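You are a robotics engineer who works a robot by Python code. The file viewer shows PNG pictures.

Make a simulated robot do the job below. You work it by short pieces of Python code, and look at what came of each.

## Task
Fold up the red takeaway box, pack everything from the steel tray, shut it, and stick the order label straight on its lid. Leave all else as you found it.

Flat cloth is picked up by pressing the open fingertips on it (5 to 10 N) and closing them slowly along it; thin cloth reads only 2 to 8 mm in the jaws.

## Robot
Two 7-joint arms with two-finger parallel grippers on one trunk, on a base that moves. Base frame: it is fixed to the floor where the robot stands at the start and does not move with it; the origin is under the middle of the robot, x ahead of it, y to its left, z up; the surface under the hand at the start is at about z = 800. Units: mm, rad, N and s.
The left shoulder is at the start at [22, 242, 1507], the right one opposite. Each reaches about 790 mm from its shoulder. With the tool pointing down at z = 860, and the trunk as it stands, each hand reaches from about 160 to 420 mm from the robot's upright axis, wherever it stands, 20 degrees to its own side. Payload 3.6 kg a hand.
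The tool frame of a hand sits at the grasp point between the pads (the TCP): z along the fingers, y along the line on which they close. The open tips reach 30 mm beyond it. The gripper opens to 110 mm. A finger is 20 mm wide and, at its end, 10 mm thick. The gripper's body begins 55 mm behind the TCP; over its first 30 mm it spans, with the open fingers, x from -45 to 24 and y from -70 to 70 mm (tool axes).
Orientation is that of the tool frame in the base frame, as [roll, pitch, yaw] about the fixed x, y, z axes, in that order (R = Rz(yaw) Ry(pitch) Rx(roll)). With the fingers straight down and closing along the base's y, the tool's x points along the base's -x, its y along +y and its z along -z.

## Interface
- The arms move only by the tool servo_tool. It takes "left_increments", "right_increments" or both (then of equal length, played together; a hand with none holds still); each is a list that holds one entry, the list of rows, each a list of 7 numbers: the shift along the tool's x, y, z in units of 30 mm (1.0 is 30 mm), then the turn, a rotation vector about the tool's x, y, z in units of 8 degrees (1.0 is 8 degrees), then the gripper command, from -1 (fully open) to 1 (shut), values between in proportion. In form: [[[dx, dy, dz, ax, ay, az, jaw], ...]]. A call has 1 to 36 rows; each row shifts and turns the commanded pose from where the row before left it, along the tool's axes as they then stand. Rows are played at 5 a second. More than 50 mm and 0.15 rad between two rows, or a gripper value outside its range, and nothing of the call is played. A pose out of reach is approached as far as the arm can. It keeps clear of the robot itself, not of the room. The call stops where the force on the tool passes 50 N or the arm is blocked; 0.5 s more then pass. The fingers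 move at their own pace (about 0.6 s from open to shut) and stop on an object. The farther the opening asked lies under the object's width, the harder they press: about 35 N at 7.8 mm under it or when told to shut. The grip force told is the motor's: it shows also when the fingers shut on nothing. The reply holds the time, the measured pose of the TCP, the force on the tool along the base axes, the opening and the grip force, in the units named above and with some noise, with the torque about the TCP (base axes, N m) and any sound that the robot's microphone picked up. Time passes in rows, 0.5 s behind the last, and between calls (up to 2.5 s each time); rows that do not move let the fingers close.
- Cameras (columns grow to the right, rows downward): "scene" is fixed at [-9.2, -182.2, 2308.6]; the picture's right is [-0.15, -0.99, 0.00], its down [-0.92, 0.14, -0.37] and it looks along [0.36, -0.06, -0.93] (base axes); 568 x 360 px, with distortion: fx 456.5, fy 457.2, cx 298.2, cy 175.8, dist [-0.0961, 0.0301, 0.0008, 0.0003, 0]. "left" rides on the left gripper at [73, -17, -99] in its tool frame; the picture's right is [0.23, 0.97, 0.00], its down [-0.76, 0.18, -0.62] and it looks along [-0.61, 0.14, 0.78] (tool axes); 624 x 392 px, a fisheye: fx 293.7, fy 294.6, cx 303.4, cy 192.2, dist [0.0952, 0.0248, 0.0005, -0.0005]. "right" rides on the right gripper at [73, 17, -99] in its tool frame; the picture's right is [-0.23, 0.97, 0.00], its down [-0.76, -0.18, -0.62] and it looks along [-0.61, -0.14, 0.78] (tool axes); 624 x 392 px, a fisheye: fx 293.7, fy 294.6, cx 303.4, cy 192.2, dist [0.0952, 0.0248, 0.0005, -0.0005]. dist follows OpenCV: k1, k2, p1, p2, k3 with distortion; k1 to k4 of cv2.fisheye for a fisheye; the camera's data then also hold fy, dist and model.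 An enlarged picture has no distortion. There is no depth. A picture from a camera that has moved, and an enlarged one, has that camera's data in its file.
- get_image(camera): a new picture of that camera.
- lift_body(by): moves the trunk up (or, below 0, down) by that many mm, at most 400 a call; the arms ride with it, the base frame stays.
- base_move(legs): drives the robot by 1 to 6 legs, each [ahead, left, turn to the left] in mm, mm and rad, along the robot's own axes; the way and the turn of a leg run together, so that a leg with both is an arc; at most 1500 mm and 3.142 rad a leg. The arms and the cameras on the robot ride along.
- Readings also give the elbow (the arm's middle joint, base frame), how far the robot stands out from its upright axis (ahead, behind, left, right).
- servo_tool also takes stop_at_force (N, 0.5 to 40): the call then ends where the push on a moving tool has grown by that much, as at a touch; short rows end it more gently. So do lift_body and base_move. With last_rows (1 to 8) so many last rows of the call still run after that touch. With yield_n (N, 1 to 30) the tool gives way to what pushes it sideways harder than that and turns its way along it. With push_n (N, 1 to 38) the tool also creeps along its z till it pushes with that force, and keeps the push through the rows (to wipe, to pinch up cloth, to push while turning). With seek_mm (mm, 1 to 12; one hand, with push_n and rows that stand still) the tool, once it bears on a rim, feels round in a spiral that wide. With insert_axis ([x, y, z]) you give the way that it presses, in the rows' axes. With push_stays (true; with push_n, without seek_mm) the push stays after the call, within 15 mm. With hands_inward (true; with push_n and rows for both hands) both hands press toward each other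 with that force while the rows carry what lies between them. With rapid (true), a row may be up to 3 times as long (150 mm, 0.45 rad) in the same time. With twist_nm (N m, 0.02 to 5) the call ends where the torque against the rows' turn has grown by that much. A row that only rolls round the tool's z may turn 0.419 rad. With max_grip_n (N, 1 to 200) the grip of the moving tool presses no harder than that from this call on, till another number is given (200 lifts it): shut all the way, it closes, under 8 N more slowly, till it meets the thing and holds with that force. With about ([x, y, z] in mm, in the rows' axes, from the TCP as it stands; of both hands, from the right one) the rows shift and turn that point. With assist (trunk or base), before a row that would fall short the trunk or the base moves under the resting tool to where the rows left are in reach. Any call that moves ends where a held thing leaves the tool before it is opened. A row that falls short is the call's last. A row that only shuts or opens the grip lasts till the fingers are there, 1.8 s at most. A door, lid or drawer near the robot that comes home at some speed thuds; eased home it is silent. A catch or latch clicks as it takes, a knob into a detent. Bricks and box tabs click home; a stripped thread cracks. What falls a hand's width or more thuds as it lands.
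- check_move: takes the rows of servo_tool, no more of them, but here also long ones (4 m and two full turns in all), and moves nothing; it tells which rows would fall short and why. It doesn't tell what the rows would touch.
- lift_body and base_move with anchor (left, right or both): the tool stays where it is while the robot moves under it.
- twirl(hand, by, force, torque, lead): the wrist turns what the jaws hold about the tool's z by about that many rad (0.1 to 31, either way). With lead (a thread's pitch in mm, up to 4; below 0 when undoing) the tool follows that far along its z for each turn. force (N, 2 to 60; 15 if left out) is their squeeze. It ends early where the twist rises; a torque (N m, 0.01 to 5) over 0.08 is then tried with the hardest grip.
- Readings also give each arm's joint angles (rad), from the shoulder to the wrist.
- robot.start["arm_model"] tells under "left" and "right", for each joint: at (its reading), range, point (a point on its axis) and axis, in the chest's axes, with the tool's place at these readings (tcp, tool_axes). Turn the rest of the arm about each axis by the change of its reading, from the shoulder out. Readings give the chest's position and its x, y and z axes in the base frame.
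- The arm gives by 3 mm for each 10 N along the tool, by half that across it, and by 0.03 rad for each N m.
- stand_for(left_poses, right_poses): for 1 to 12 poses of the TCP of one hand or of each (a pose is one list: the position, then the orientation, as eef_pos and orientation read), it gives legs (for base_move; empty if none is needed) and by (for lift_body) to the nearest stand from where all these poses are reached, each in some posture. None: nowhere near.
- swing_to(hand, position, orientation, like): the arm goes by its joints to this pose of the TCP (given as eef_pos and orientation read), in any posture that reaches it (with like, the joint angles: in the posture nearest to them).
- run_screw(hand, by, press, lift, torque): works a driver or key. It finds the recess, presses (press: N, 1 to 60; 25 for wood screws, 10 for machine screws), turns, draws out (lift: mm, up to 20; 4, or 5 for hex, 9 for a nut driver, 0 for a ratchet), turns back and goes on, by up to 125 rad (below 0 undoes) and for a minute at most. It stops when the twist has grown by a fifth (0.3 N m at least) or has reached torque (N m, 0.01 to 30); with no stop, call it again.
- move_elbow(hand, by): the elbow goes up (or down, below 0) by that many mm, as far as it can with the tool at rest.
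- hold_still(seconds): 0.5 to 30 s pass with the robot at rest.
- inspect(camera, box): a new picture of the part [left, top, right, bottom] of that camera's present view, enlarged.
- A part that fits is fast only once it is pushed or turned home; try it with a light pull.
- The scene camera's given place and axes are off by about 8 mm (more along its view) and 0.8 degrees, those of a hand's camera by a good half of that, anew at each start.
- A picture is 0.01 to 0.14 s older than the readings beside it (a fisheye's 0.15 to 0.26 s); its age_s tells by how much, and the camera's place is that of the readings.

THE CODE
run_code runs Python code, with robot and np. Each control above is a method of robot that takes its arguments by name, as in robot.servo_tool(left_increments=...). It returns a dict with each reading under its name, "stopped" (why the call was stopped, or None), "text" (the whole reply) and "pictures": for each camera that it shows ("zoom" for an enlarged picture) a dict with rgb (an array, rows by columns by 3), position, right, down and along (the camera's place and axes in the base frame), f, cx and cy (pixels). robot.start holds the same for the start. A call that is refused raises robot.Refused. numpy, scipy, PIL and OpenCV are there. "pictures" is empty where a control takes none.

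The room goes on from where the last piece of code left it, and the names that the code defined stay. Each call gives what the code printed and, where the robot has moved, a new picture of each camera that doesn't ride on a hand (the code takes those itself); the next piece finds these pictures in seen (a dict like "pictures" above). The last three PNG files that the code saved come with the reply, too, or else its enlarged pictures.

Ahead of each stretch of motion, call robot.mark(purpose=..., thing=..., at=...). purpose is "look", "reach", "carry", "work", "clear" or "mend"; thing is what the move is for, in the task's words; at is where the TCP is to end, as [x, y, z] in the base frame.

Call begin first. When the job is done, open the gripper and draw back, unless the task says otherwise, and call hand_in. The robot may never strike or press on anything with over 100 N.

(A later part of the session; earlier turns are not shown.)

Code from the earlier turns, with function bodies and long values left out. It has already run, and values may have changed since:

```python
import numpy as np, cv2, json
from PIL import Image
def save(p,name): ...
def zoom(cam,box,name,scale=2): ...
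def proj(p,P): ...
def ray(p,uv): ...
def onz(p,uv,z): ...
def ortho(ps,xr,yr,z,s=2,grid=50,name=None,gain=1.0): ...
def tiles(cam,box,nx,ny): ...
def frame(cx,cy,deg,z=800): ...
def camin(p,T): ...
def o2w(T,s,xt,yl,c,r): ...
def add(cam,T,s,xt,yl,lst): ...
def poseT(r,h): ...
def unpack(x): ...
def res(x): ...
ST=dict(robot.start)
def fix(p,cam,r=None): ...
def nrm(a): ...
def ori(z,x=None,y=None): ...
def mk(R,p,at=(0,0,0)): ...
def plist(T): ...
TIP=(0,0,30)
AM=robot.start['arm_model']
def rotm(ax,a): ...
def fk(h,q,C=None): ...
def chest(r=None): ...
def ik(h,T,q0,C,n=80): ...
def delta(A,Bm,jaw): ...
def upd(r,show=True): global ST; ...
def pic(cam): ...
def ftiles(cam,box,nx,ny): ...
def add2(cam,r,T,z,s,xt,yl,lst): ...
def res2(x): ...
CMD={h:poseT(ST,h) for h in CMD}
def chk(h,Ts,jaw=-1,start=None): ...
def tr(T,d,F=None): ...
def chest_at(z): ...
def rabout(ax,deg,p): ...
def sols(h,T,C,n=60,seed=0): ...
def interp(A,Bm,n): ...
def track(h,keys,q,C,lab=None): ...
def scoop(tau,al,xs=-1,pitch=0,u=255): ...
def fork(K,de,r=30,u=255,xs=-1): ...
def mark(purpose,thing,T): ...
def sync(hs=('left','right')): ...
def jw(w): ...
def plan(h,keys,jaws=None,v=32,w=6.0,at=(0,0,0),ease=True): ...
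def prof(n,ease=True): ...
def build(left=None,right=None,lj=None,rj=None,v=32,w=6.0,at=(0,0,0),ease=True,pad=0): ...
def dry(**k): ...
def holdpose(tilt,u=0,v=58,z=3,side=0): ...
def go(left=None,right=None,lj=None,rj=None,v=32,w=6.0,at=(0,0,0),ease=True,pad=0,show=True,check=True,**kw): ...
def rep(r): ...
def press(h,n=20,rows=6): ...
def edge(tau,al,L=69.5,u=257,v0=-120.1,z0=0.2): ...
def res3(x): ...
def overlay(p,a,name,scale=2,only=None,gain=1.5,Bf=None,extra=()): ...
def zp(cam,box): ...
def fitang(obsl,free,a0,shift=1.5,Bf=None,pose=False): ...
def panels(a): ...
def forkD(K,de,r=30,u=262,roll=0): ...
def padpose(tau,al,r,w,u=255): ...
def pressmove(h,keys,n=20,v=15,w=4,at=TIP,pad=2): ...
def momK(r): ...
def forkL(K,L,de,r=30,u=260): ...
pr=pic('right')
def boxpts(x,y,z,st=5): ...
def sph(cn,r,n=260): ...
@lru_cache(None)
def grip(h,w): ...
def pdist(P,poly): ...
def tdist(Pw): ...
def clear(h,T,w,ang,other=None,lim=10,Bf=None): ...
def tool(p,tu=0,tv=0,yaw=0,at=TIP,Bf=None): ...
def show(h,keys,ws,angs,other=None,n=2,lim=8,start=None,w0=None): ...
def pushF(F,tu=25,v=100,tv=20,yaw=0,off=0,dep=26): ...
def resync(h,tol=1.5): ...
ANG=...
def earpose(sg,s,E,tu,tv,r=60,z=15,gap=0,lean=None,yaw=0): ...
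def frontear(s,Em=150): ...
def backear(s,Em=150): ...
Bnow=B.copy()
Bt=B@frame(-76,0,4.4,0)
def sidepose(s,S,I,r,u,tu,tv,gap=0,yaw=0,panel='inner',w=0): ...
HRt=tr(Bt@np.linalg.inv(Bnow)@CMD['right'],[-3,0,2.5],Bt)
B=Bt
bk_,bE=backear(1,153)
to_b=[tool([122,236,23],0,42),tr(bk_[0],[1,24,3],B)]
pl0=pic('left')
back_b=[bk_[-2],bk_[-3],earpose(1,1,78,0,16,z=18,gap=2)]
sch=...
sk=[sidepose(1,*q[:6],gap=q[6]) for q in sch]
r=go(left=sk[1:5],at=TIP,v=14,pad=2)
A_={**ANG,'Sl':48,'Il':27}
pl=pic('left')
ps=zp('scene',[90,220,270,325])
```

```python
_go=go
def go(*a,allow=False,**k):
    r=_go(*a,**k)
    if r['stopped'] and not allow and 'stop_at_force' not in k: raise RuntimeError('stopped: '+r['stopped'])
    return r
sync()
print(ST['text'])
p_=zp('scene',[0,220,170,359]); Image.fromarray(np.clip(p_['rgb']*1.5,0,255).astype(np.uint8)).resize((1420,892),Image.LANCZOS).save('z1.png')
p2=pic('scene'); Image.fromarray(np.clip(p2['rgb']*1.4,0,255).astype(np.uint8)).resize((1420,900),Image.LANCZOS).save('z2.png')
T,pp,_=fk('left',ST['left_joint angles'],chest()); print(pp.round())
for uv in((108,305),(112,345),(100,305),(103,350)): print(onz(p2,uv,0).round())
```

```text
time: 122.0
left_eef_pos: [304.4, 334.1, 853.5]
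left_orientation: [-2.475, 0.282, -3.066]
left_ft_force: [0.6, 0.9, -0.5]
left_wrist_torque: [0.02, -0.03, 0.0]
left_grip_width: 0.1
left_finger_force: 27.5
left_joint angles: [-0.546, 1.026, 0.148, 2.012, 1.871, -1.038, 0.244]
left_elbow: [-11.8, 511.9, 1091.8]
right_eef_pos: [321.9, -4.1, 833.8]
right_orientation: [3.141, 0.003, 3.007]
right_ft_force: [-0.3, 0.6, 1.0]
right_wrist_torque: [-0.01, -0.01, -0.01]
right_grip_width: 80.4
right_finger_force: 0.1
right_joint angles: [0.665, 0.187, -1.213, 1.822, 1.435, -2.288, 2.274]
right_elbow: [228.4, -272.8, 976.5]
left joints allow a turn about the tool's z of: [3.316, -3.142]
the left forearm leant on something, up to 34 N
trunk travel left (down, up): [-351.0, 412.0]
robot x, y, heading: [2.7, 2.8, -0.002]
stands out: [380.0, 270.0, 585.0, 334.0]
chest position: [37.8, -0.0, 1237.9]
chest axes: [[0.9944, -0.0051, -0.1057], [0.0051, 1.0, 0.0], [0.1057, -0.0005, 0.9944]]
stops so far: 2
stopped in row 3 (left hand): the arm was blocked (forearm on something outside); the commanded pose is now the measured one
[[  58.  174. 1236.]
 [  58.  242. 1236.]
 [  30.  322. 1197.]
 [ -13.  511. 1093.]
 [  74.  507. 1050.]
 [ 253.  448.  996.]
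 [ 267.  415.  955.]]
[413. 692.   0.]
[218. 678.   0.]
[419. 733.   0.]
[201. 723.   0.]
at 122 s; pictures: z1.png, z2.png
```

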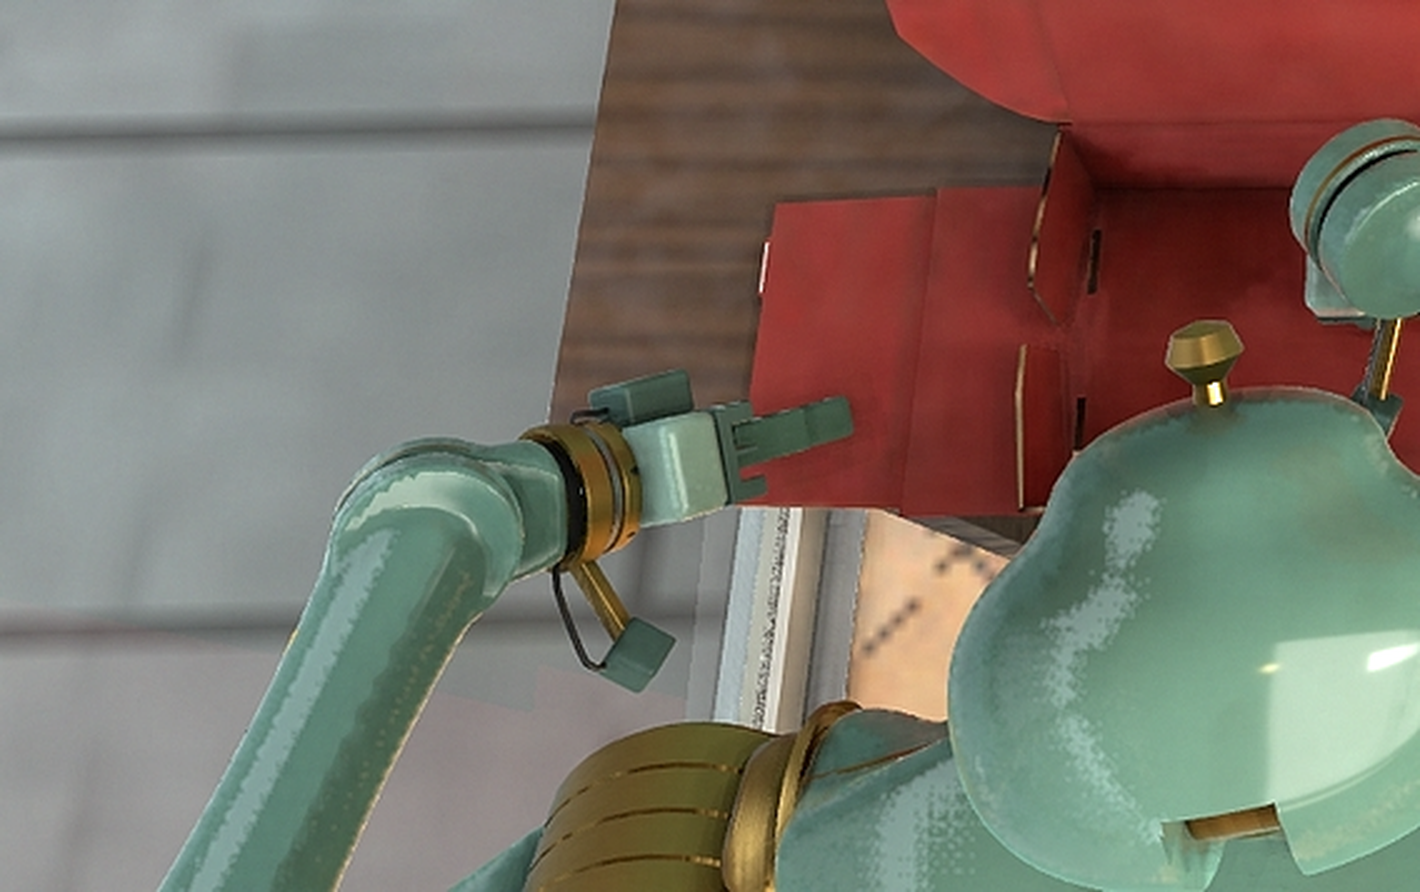

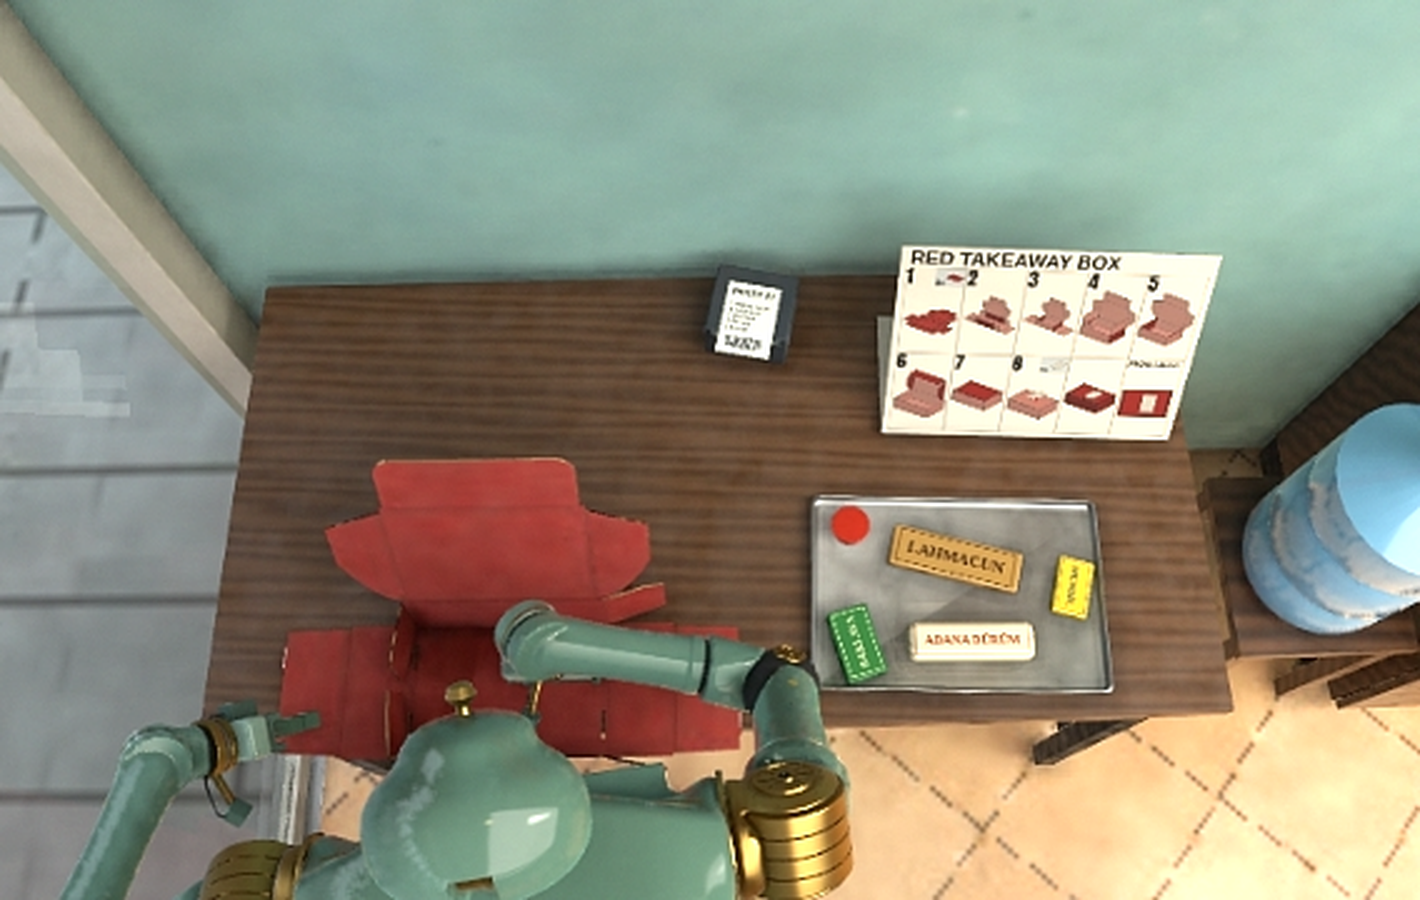

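```python
Image.fromarray(pr['rgb'][0:300,400:624]).resize((1120,1500),Image.LANCZOS).save('z1.png')
print(pr['position'])
for uv in((762,510),(738,720),(800,510),(775,725),(865,512),(845,700)): print(uv,onz(p_,np.array(uv)/2.5-.5,0).round())
```

```text
[ 402.   -241.87  907.61]
(762, 510) [424. 662.   0.]
(738, 720) [265. 682.   0.]
(800, 510) [418. 632.   0.]
(775, 725) [256. 654.   0.]
(865, 512) [408. 580.   0.]
(845, 700) [266. 599.   0.]
at 122 s; pictures: z1.png
```

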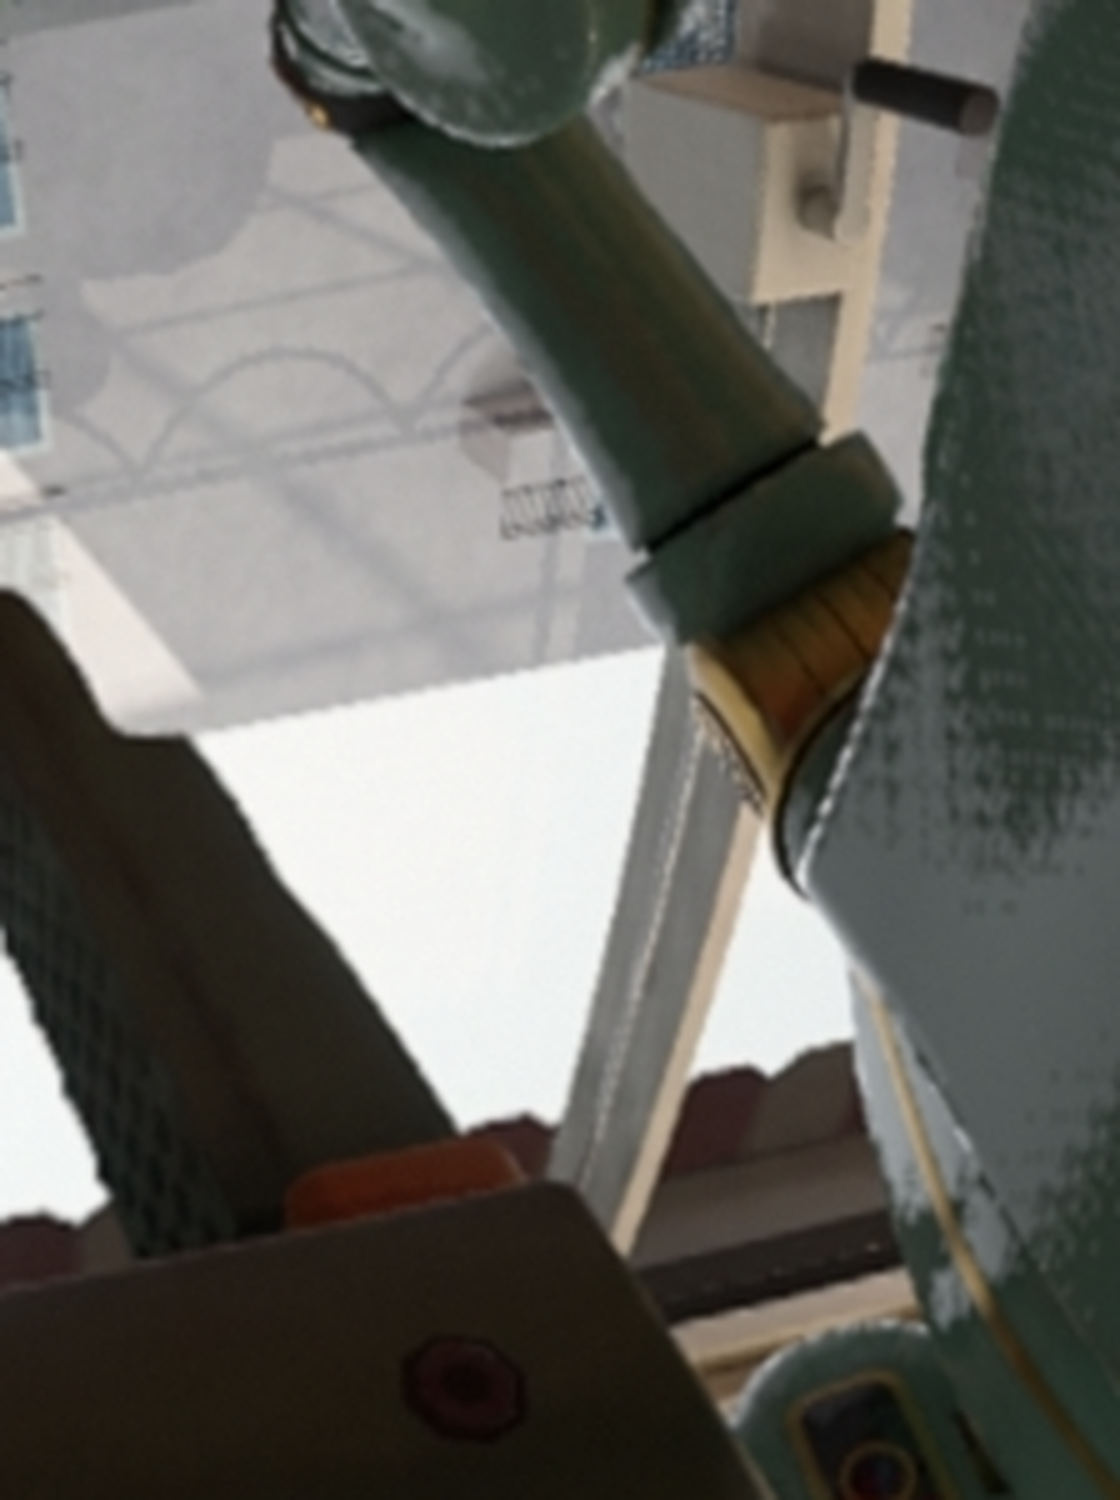

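```python
nW=nrm([0.135,1,0]); 
for nm,uv in (('grip base',(860,75)),('grip end',(980,110)),('axle',(820,205)),('box a',(765,120)),('box b',(755,300)),('box c',(640,85)),('post',(640,900)),('post2',(740,880))):
    d=ray(pr,(uv[0]/5+400,uv[1]/5))
    print(nm,[ (pr['position']+d*((np.array([266,y0,0])-pr['position'])@nW)/(d@nW)).round() for y0 in(600,520,440)])
C=chest(); Tn=poseT(ST,'left')
for q,e in sorted([s for s in sols('left',Tn,C,40) if s[0][5]<0],key=lambda a:a[1][1]): print(q.round(2),e.round())
```

```text
grip base [array([-168.,  659., 1103.]), array([-112.,  571., 1084.]), array([ -57.,  484., 1065.])]
grip end [array([-258.,  671., 1130.]), array([-194.,  582., 1108.]), array([-130.,  493., 1087.])]
axle [array([-149.,  656., 1175.]), array([ -95.,  569., 1149.]), array([ -42.,  482., 1123.])]
box a [array([-105.,  650., 1122.]), array([ -56.,  563., 1101.]), array([  -7.,  477., 1080.])]
box b [array([-110.,  651., 1228.]), array([ -60.,  564., 1197.]), array([ -11.,  477., 1166.])]
box c [array([ -23.,  639., 1094.]), array([  19.,  553., 1076.]), array([  60.,  468., 1058.])]
post [array([-100.,  649., 1681.]), array([ -51.,  563., 1606.]), array([  -2.,  476., 1531.])]
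post2 [array([-187.,  661., 1682.]), array([-130.,  573., 1607.]), array([ -72.,  486., 1532.])]
[ 1.18 -0.28  1.97  2.01  0.43 -2.83 -0.65] [ 323.  180. 1081.]
[ 0.01 -0.02  0.77  2.01  2.1  -2.83  0.83] [ 50. 257. 923.]
[-0.   -0.01  0.76  2.01  2.08 -2.79  0.8 ] [ 47. 260. 923.]
[-0.03  0.03  0.73  2.01  2.02 -2.68  0.74] [ 38. 269. 925.]
[-0.06  0.06  0.7   2.01  1.98 -2.59  0.69] [ 30. 279. 926.]
[ 1.72  0.17  2.53  2.01 -0.84 -1.65 -1.77] [ 364.  310. 1227.]
[-0.4   0.63  0.33  2.01  1.83 -1.58  0.39] [ -35.  434. 1007.]
[-0.5   0.91  0.2   2.01  1.85 -1.2   0.3 ] [ -24.  492. 1066.]
[-0.98  1.85 -0.    2.01 -2.82 -0.26 -1.35] [ 151.  541. 1251.]
[-0.98  1.85  0.    2.01 -2.83 -0.26 -1.34] [ 150.  541. 1251.]
[ 1.72  1.52 -2.53  2.01  2.38 -0.35 -0.33] [  93.  552. 1214.]
[ 0.75  1.54 -1.53  2.01  2.29 -0.39 -0.24] [  84.  553. 1206.]
at 122 s; pictures: none, as the robot has not moved
```

```python
def family(h,T,C=None,q0=None,n=40):
    """walk the self-motion both ways from q0"""
    C=chest() if C is None else C; q0,e,p=ik(h,T,q0,C); rg=np.array(AM[h]['range']); out=[]
    if e>1: return out
    for sgn in(-1,1):
        q=q0.copy(); prev=None; L=[]
        for i in range(n):
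            F,p,a=fk(h,q,C); J=np.vstack([np.cross(a,F[:3,3]-p).T,200*a.T]); v=np.linalg.svd(J)[2][-1]
            if prev is None: v=v*sgn*np.sign(v[2])
            elif v@prev<0: v=-v
            prev=v; L.append((q.copy(),p[3].copy()))
            q2=q+v*.12
            if (q2<rg[:,0]).any() or (q2>rg[:,1]).any(): break
            q,e,_=ik(h,T,q2,C)
            if e>1: break
        out=L[::-1] if sgn<0 else out+L[1:]
    return out
qn=np.array([-0.2,0.3,0.55,2.0,1.9,-2.1,0.55])
for nm,T in [('fwd',tr(poseT(ST,'left'),[40,0,5],B)),('out',tr(sk[0],[-30,10,0],B)),('hook',sk[0]),('s30',sk[3]),('s48',sk[4]),('s68',sk[5]),('s88',sk[6]),('flat',sk[8])]:
    fam=family('left',T,q0=qn); print(nm,(T@[0,0,-190,1])[:3].round())
    fam=[f for f in fam if f[1][2]<1130]
    for q,e in fam[::max(1,len(fam)//6)]: print('   ',q.round(2),e.round())
    qn=min(fam,key=lambda f:abs(f[0][5]+2.1))[0]
```

```text
fwd [ 294.  442. 1002.]
    [-0.25  1.25 -0.21  1.94  1.95 -0.83  0.22] [  50.  535. 1127.]
    [-0.31  1.01  0.02  1.94  1.87 -1.13  0.34] [  20.  506. 1073.]
    [-0.26  0.75  0.19  1.94  1.83 -1.48  0.43] [   5.  458. 1016.]
    [-0.18  0.5   0.34  1.94  1.82 -1.84  0.51] [  9. 399. 969.]
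    [-0.07  0.26  0.49  1.94  1.84 -2.2   0.6 ] [ 32. 337. 939.]
    [ 0.05  0.08  0.64  1.94  1.92 -2.57  0.72] [ 64. 283. 925.]
out [137. 508. 880.]
    [-0.75  0.97  0.02  1.65  2.79 -0.83 -0.87] [ -54.  499. 1098.]
    [-0.72  0.78  0.18  1.65  2.51 -0.99 -0.62] [ -80.  466. 1067.]
    [-0.64  0.57  0.36  1.65  2.31 -1.23 -0.4 ] [ -95.  421. 1030.]
    [-0.53  0.37  0.54  1.65  2.17 -1.53 -0.22] [-91. 368. 991.]
    [-0.39  0.18  0.73  1.65  2.1  -1.86 -0.06] [-66. 318. 959.]
    [-0.23  0.03  0.93  1.65  2.08 -2.2   0.09] [-27. 276. 937.]
    [-0.07 -0.06  1.13  1.65  2.13 -2.56  0.26] [ 17. 248. 926.]
hook [165. 494. 880.]
    [-0.63  1.04 -0.12  1.66  2.83 -0.73 -0.91] [ -27.  509. 1096.]
    [-0.63  0.84  0.09  1.66  2.5  -0.89 -0.6 ] [ -58.  475. 1063.]
    [-0.57  0.57  0.31  1.66  2.23 -1.2  -0.33] [ -79.  419. 1017.]
    [-0.43  0.31  0.54  1.66  2.08 -1.58 -0.13] [-70. 351. 972.]
    [-0.25  0.08  0.8   1.66  2.01 -2.    0.04] [-30. 288. 939.]
    [-0.04 -0.08  1.06  1.66  2.03 -2.44  0.22] [ 27. 244. 924.]
s30 [231. 498. 986.]
    [-0.74  1.1   0.27  1.9   2.51 -1.04 -0.16] [ -22.  523. 1125.]
    [-0.64  0.93  0.33  1.9   2.38 -1.23  0.03] [ -41.  498. 1085.]
    [-0.54  0.76  0.4   1.9   2.3  -1.46  0.19] [ -51.  465. 1045.]
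    [-0.44  0.59  0.48  1.9   2.26 -1.71  0.34] [ -49.  427. 1008.]
    [-0.34  0.44  0.57  1.9   2.26 -1.97  0.48] [-37. 389. 977.]
    [-0.24  0.31  0.66  1.9   2.3  -2.23  0.63] [-18. 354. 954.]
    [-0.15  0.2   0.75  1.9   2.38 -2.49  0.8 ] [  4. 325. 939.]
    [-0.08  0.14  0.81  1.9   2.52 -2.74  0.98] [ 22. 305. 931.]
s48 [ 267.  453. 1051.]
    [-0.62  1.13  0.32  2.1   2.24 -1.18  0.31] [  -3.  528. 1124.]
    [-0.5   0.95  0.34  2.1   2.19 -1.42  0.46] [ -17.  501. 1078.]
    [-0.4   0.77  0.38  2.1   2.18 -1.68  0.59] [ -22.  468. 1034.]
    [-0.31  0.61  0.44  2.1   2.21 -1.95  0.73] [-16. 430. 997.]
    [-0.22  0.46  0.51  2.1   2.27 -2.22  0.87] [ -4. 393. 969.]
    [-0.14  0.34  0.57  2.1   2.38 -2.48  1.04] [ 12. 361. 950.]
    [-0.09  0.26  0.61  2.1   2.52 -2.73  1.22] [ 26. 338. 940.]
s68 [ 286.  364. 1114.]
    [-0.23  1.19  0.03  2.35  1.92 -1.39  0.92] [  50.  531. 1117.]
    [-0.21  1.05  0.08  2.35  1.95 -1.57  0.98] [  40.  514. 1082.]
    [-0.18  0.92  0.13  2.35  1.98 -1.75  1.04] [  35.  493. 1050.]
    [-0.15  0.8   0.17  2.35  2.03 -1.93  1.11] [  33.  469. 1022.]
    [-0.12  0.69  0.21  2.35  2.08 -2.11  1.18] [ 33. 444. 998.]
    [-0.09  0.58  0.25  2.35  2.15 -2.29  1.27] [ 36. 419. 979.]
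    [-0.07  0.49  0.28  2.35  2.23 -2.47  1.36] [ 41. 396. 964.]
    [-0.04  0.42  0.31  2.35  2.33 -2.64  1.47] [ 45. 377. 954.]
    [-0.02  0.37  0.33  2.35  2.45 -2.8   1.59] [ 50. 363. 947.]
s88 [ 295.  249. 1145.]
    [ 0.82  1.12 -1.03  2.47  1.75 -1.64  1.59] [ 175.  511. 1126.]
    [ 0.68  1.08 -0.87  2.47  1.78 -1.75  1.61] [ 167.  505. 1106.]
    [ 0.56  1.02 -0.72  2.47  1.82 -1.87  1.63] [ 158.  496. 1083.]
    [ 0.45  0.94 -0.59  2.47  1.86 -2.    1.67] [ 149.  483. 1058.]
    [ 0.36  0.85 -0.48  2.47  1.92 -2.16  1.71] [ 140.  467. 1034.]
    [ 0.3   0.76 -0.39  2.47  1.98 -2.33  1.77] [ 132.  447. 1011.]
    [ 0.26  0.67 -0.32  2.47  2.07 -2.5   1.85] [125. 427. 992.]
    [ 0.23  0.59 -0.26  2.47  2.17 -2.67  1.94] [120. 409. 978.]
    [ 0.21  0.54 -0.23  2.47  2.29 -2.83  2.05] [117. 395. 969.]
flat [ 293.  141. 1121.]
    [ 1.21  0.74 -1.57  2.37  1.75 -1.95  2.12] [ 283.  430. 1125.]
    [ 1.08  0.73 -1.43  2.37  1.79 -2.09  2.15] [ 270.  428. 1099.]
    [ 0.96  0.71 -1.29  2.37  1.83 -2.23  2.18] [ 256.  424. 1074.]
    [ 0.84  0.68 -1.17  2.37  1.89 -2.38  2.23] [ 241.  417. 1051.]
    [ 0.74  0.64 -1.06  2.37  1.96 -2.54  2.29] [ 227.  408. 1030.]
    [ 0.65  0.6  -0.98  2.37  2.05 -2.71  2.37] [ 214.  398. 1014.]
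at 122 s; pictures: none, as the robot has not moved
```

```python
sync()
T=tr(CMD['left'],[32,-6,5],B); mark('mend','red takeaway box',T)
r=go(left=[T],v=14,at=TIP)
r=robot.move_elbow(hand='left',by=-125); upd(r,False); sync(['left']); rep(r); print(r['left_joint angles'])
assert not r['stopped']
mark('work','red takeaway box',CMD['right'])
r=press('right',22,rows=6)
ps=zp('scene',[90,220,310,335]); overlay(ps,ANG,'z2.png',2.6)
```

```text
t 123.3 stopped: None
  left tip [ -7.9 237.6  33.7] err [-0.8 -0.1 -2.2] [ 0. -0.  0.] F [-0.6  0.9 -0.3] M [ 0.   -0.01  0.03] w 0.1 27.3 elb [  20.  512. 1086.]
  right tip [ 16.4 -71.8   3.8] err [0.2 0.  0. ] [ 0.  -0.  -0.1] F [ 0.2 -1.7 -0.2] M [-0.03 -0.    0.02] w 80.4 0.1 elb [ 228. -273.  976.]
  * stops so far : 2
t 124.6 stopped: None
  left tip [ -8.  237.3  33.2] err [0. 0. 0.] [0. 0. 0.] F [0.1 0.4 0.3] M [-0.    0.01 -0.02] w 0.1 27.4 elb [  4. 380. 960.]
  right tip [ 16.5 -72.1   3.6] err [ 0.2 -0.3 -0.2] [ 0.  -0.  -0.1] F [-0.6 -1.1  0. ] M [-0.04 -0.02 -0.01] w 80.4 0.0 elb [ 228. -273.  976.]
  * stops so far : 2
[-0.195, 0.419, 0.389, 1.976, 1.813, -1.918, 0.525]
t 126.0 stopped: None
  left tip [ -8.3 237.1  33.6] err [-0.3 -0.2  0.4] [0.1 0.  0. ] F [ 0.7 -0.3  0.2] M [ 0.02  0.02 -0.01] w 0.1 27.5 elb [  3. 380. 960.]
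  right tip [ 15.9 -70.8   3. ] err [0. 0. 0.] [0. 0. 0.] F [-0.9 -4.8 20.8] M [-0.19  0.11 -0.02] w 80.7 1.6 elb [ 228. -274.  978.]
  * left_mean force : [0.22, -0.43, -0.11]
  * right_mean force : [-2.34, -4.3, 19.12]
  * right_still pressing with : 22
  * stops so far : 2
at 126 s; pictures: scene, z2.png
```

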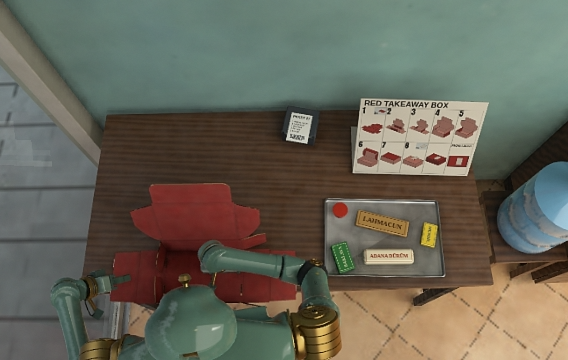

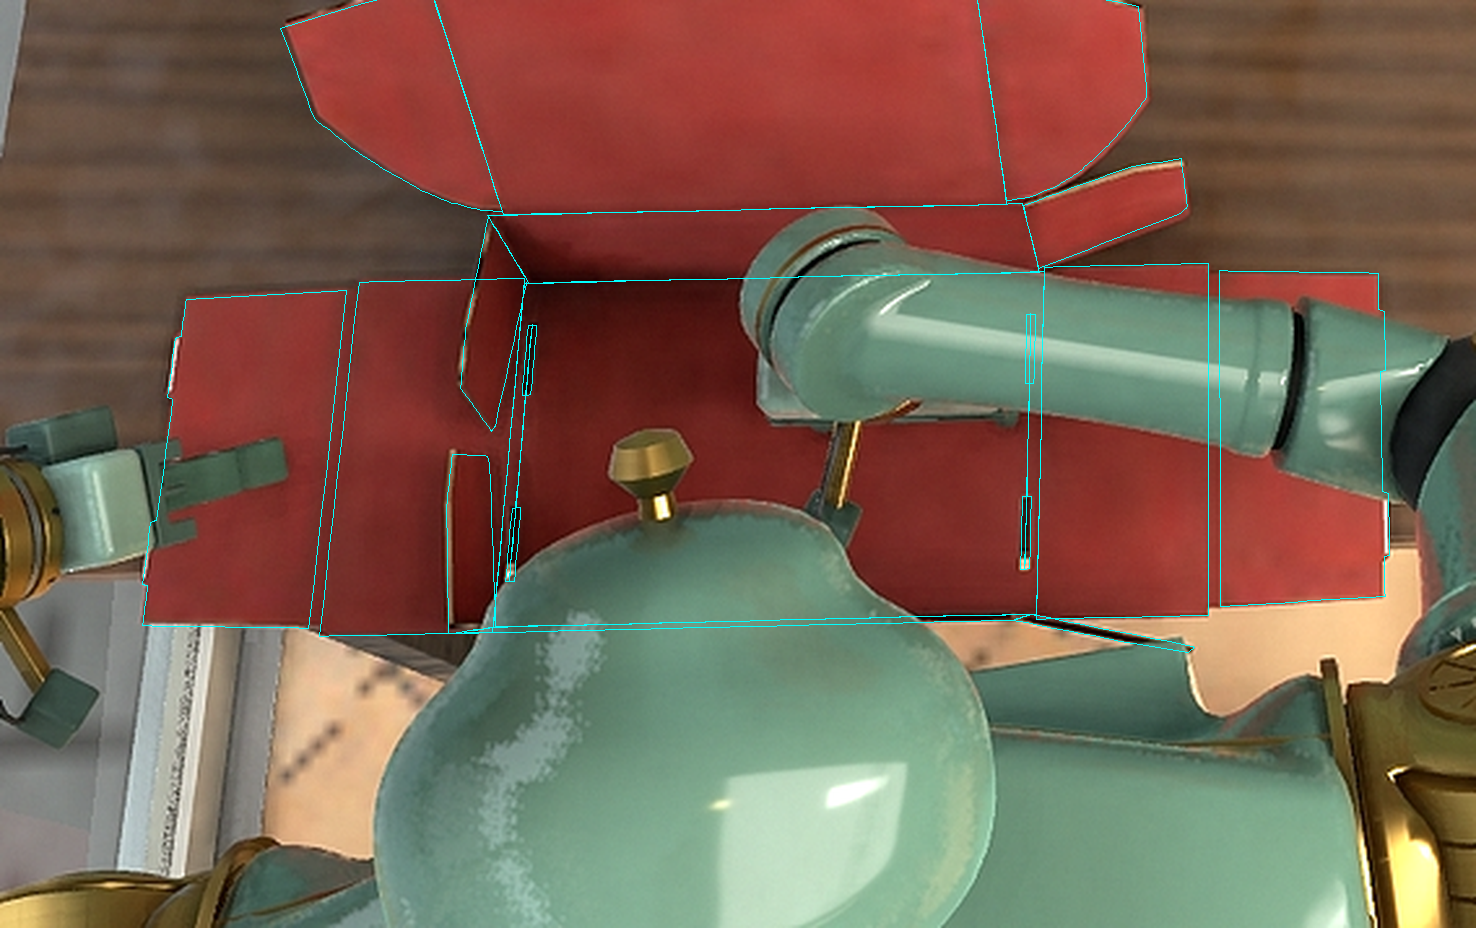

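```python
CRANK=np.array([-85,545,1090.])
def elbow_ok(lim=150):
    e=np.array(ST['left_elbow']); d=np.linalg.norm(e-CRANK); print('   elbow',e.round(),'dist',round(d),np.round(ST['left_joint angles'],2))
    if d<lim: raise RuntimeError('elbow near crank')
sch=[(0,0,40,-75,51,51,6),(6,5,40,-74,50,51,0),(16,12,41,-66,44,53,0),(30,20,42,-45,22,52,0),(48,27,44,-25,3,42,0),(68,33,47,-15,-3,28,0),(88,42,52,-12,0,15,0),(90,62,58,-10,0,6,0),(90,83,63,-10,0,0,0)]
sk=[sidepose(1,*q[:6],gap=q[6]) for q in sch]
sa=[{**ANG,'Sl':q[0],'Il':q[1]} for q in sch]
show('left',sk,[0]*9,sa,(poseT(ST,'right'),80),n=2,start=sk[0])
mark('reach','red takeaway box',sk[0])
r=go(left=[tool([-62,255,36],36,44)],at=TIP,v=22,show=False); elbow_ok()
r=go(left=[tool([-104,272,22],46,48),tr(sk[0],[-28,8,0],B)],at=TIP,v=20,show=False); elbow_ok(); resync('left')
r=go(left=[sk[0]],at=TIP,v=14); elbow_ok()
overlay(pic('left'),ANG,'z3.png',1.8)
```

```text
[-75. 264. -29.] tip-innerl:4 shank-innerl:2
[-75. 264. -29.] tip-innerl:4 shank-innerl:2
[-74. 265. -16.] tip-innerl:2 shank-innerl:2
[-74. 267.  -4.] tip-innerl:-0 shank-innerl:1
[-70. 267.   9.] tip-innerl:4 tip-table:6 shank-innerl:-1
[-66. 268.  23.] shank-innerl:0
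[-55. 258.  47.] tip-innerl:8 shank-innerl:0
[-45. 248.  71.] tip-innerl:2 shank-innerl:0
[-35. 231.  90.] tip-innerl:-0 shank-innerl:2
[-25. 214. 109.] tip-innerl:-0 shank-innerl:6
[-20. 190. 121.] tip-innerl:-1
[-15. 166. 133.] tip-innerl:0
[-14. 136. 134.] tip-innerl:-1
[-12. 106. 136.] tip-innerl:-0
[-11.  94. 129.] tip-innerl:-1
[-10.  81. 123.] tip-innerl:-0
[-10.  74. 112.] tip-innerl:-1
[-10.  67. 101.] tip-innerl:-0
   elbow [-51. 361. 970.] dist 223 [-0.38  0.34  0.6   1.96  2.   -1.88  0.33]
   elbow [-61. 314. 954.] dist 270 [-0.37  0.16  0.75  1.66  2.09 -1.89 -0.04]
t 130.6 stopped: None
  left tip [-77.  264.2 -29.7] err [-1.9  0.7 -0.7] [-0.3  0.3 -0.1] F [ 0.1 -0.7  0.5] M [-0.01  0.02 -0.03] w 0.1 26.8 elb [-48. 309. 949.]
  right tip [ 16.  -70.7   2.9] err [ 0.1  0.1 -0.1] [-0.   0.1  0. ] F [-1.9 -6.  21.6] M [-0.19  0.12 -0.01] w 80.7 0.5 elb [ 231. -273.  977.]
  * right_still pressing with : 22
  * stops so far : 2
   elbow [-48. 309. 949.] dist 277 [-0.33  0.16  0.7   1.66  2.04 -1.86 -0.01]
at 131 s; pictures: scene, z3.png
```

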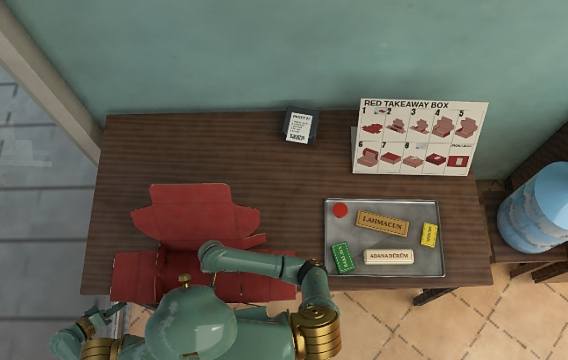

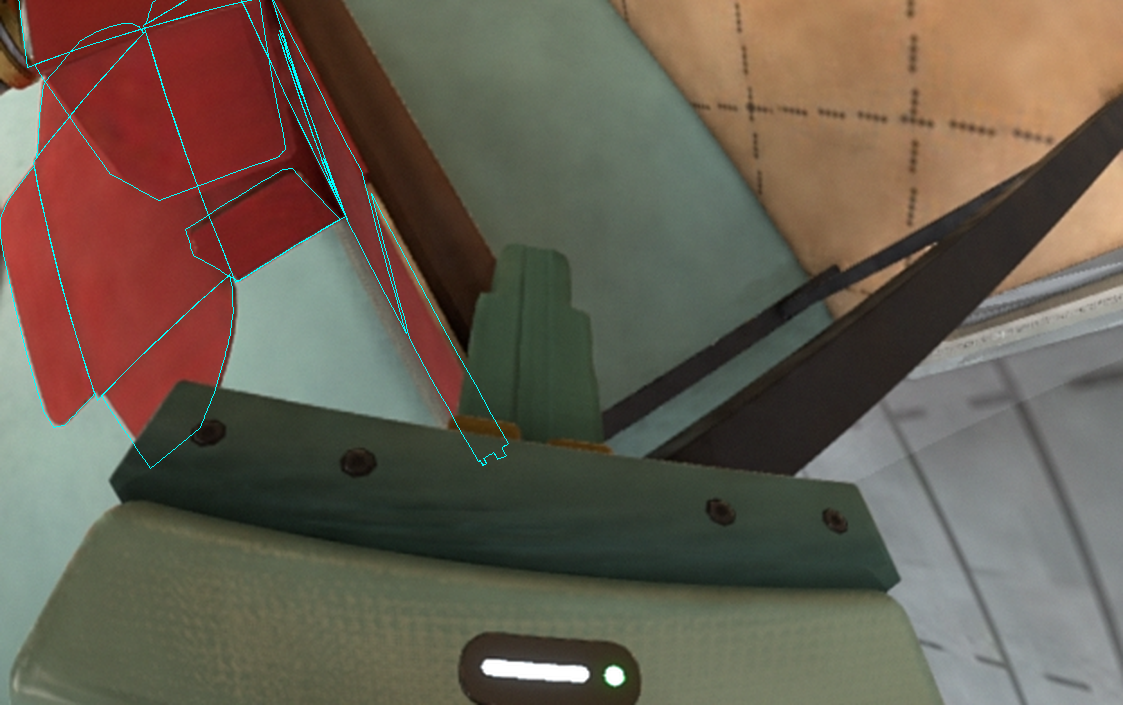

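```python
mark('work','red takeaway box',sk[-1])
r=go(left=sk[1:4],at=TIP,v=14,show=False); elbow_ok()
overlay(pic('left'),sa[3],'z3.png',1.6)
r=go(left=sk[4:5],at=TIP,v=14,pad=2); elbow_ok()
overlay(pic('left'),sa[4],'z1.png',1.8)
overlay(zp('scene',[90,220,270,325]),sa[4],'z2.png',2.4)
```

```text
elbow [  -3.  439. 1002.] dist 161 [-0.28  0.64  0.41  1.84  2.3  -1.97  0.53]
t 135.5 stopped: None
  left tip [-26.1 216.9 108.6] err [-1.1  2.8 -0.3] [-0.  -0.1 -0.1] F [0.4 1.1 0.7] M [0.03 0.01 0.01] w 0.1 27.3 elb [  54.  480. 1035.]
  right tip [ 18.2 -69.6   3.3] err [2.1 1.2 0.3] [-0.1 -0.3 -0.6] F [ 3.2 -1.7 22. ] M [-0.2   0.02 -0.32] w 80.6 0.0 elb [ 231. -273.  977.]
  * left_mean force : [0.08, 0.63, -0.64]
  * right_mean force : [2.98, -1.98, 21.75]
  * right_still pressing with : 22
  * stops so far : 2
   elbow [  54.  480. 1035.] dist 163 [-0.09  0.87  0.15  2.    2.27 -1.97  0.85]
at 136 s; pictures: scene, z3.png, z1.png, z2.png
```

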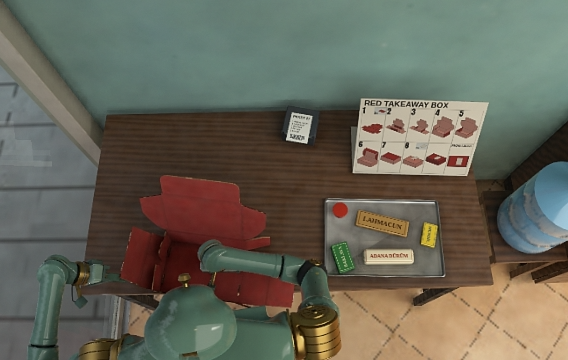

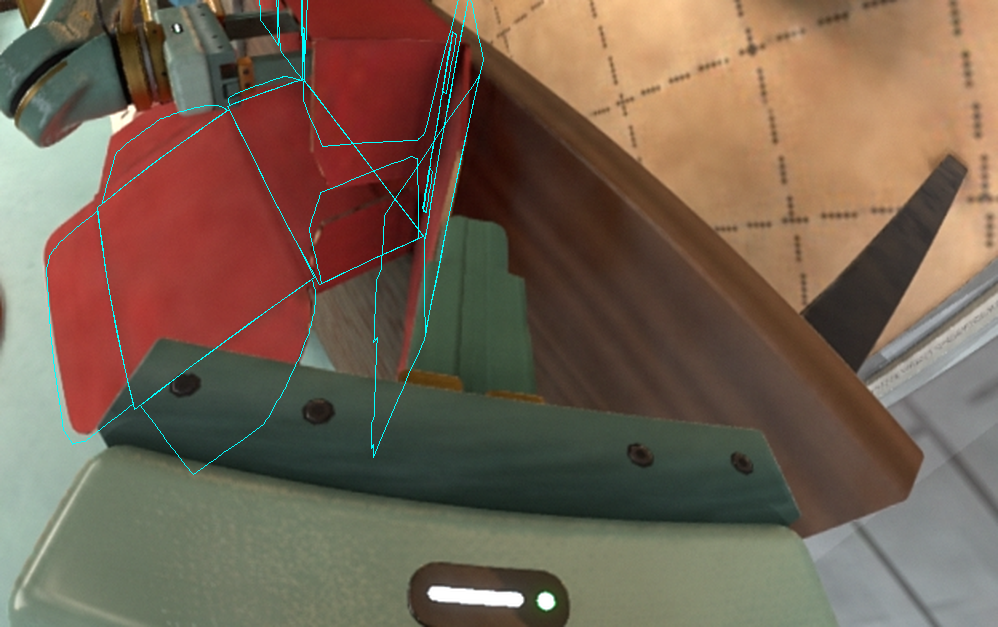

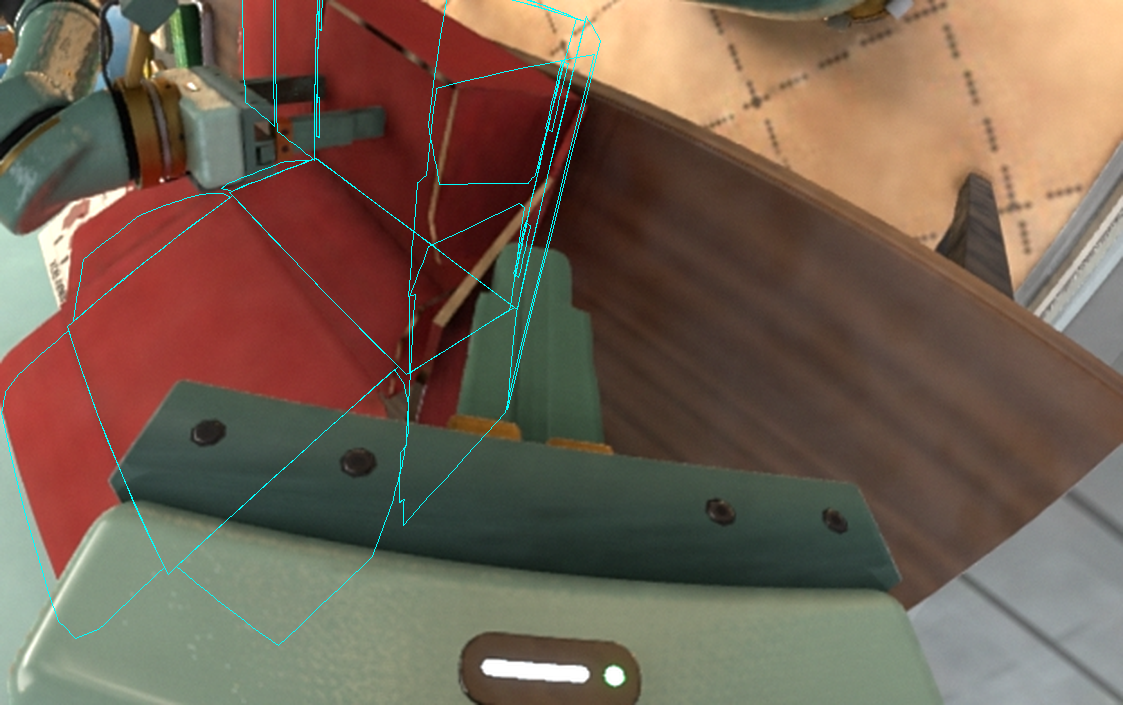

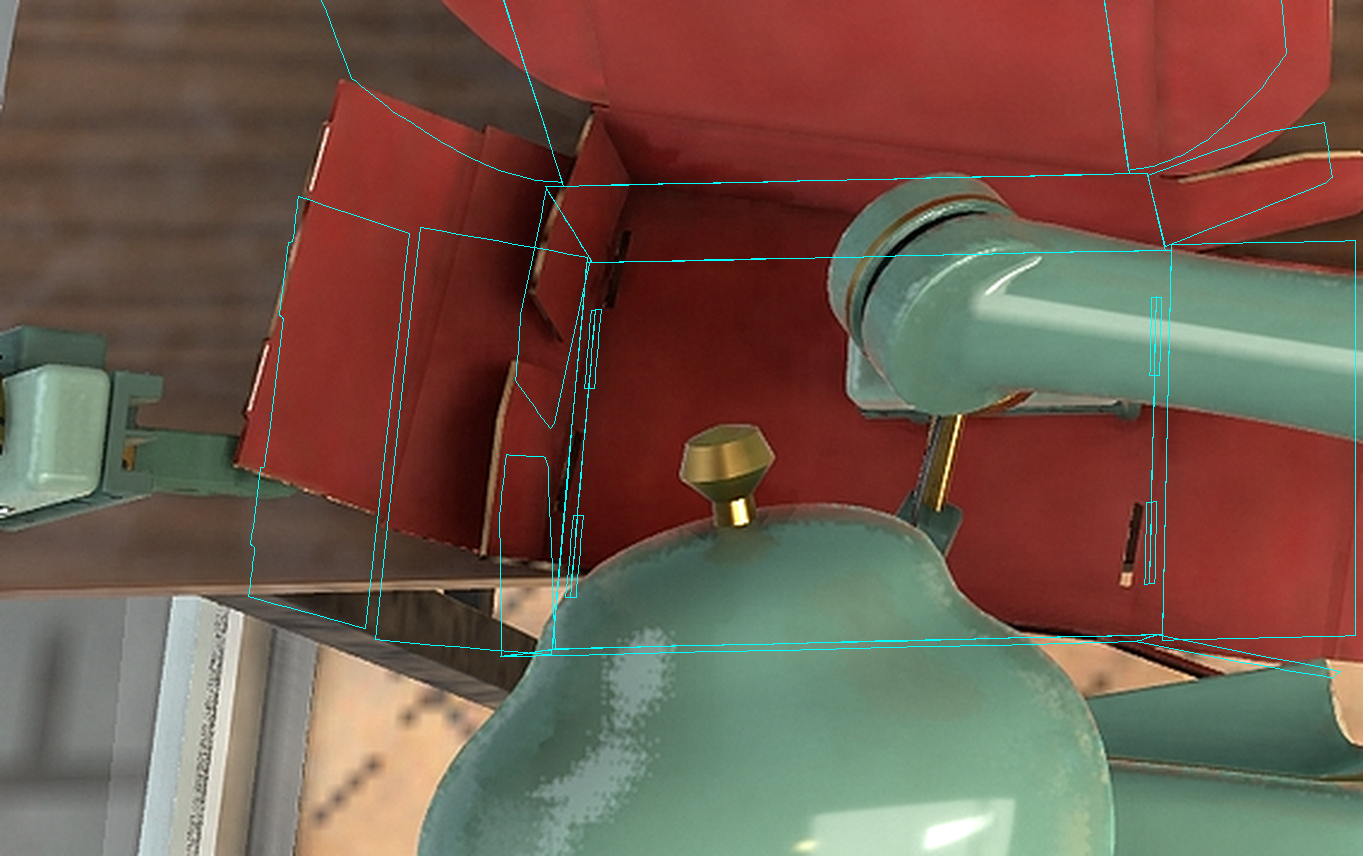

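```python
ps=zp('scene',[90,220,270,325]); pl=pic('left')
a,Bn=fitang([(ps,2.4,[('scl',0,626,231),('scl',1,611,307),('scr',2,1138,503),('scr',3,1125,585),('innerl',2,342,80),('innerl',11,234,466),('sidel',2,487,127),('sidel',3,378,520),('earfl',3,514,361),('earbl',3,531,291),('dustl',0,607,104),('front',2,484,553)])],['Sl','Il','K','F','Efl','Ebl'],{**ANG,'Sl':45,'Il':22},pose=True,shift=.3)
overlay(ps,a,'z2.png',2.4,Bf=Bn); overlay(pl,a,'z1.png',2,Bf=Bn)
print((np.linalg.inv(Bn)@poseT(ST,'left')@[0,0,30,1]).round(),(np.linalg.inv(Bn)@poseT(ST,'right')@[0,0,30,1]).round())
```

```text
{'Sl': (np.float64(56.6), np.float64(0.4)), 'Il': (np.float64(9.5), np.float64(0.7)), 'K': (np.float64(80.2), np.float64(0.3)), 'F': (np.float64(83.1), np.float64(0.3)), 'Efl': (np.float64(83.8), np.float64(0.4)), 'Ebl': (np.float64(84.7), np.float64(0.4))} rest [-0.  -0.   0.2 18.  -0.5 -8.6] rms 1.64
[-76. 208. 109.   1.] [ 11. -68.   3.   1.]
at 136 s; pictures: z2.png, z1.png
```

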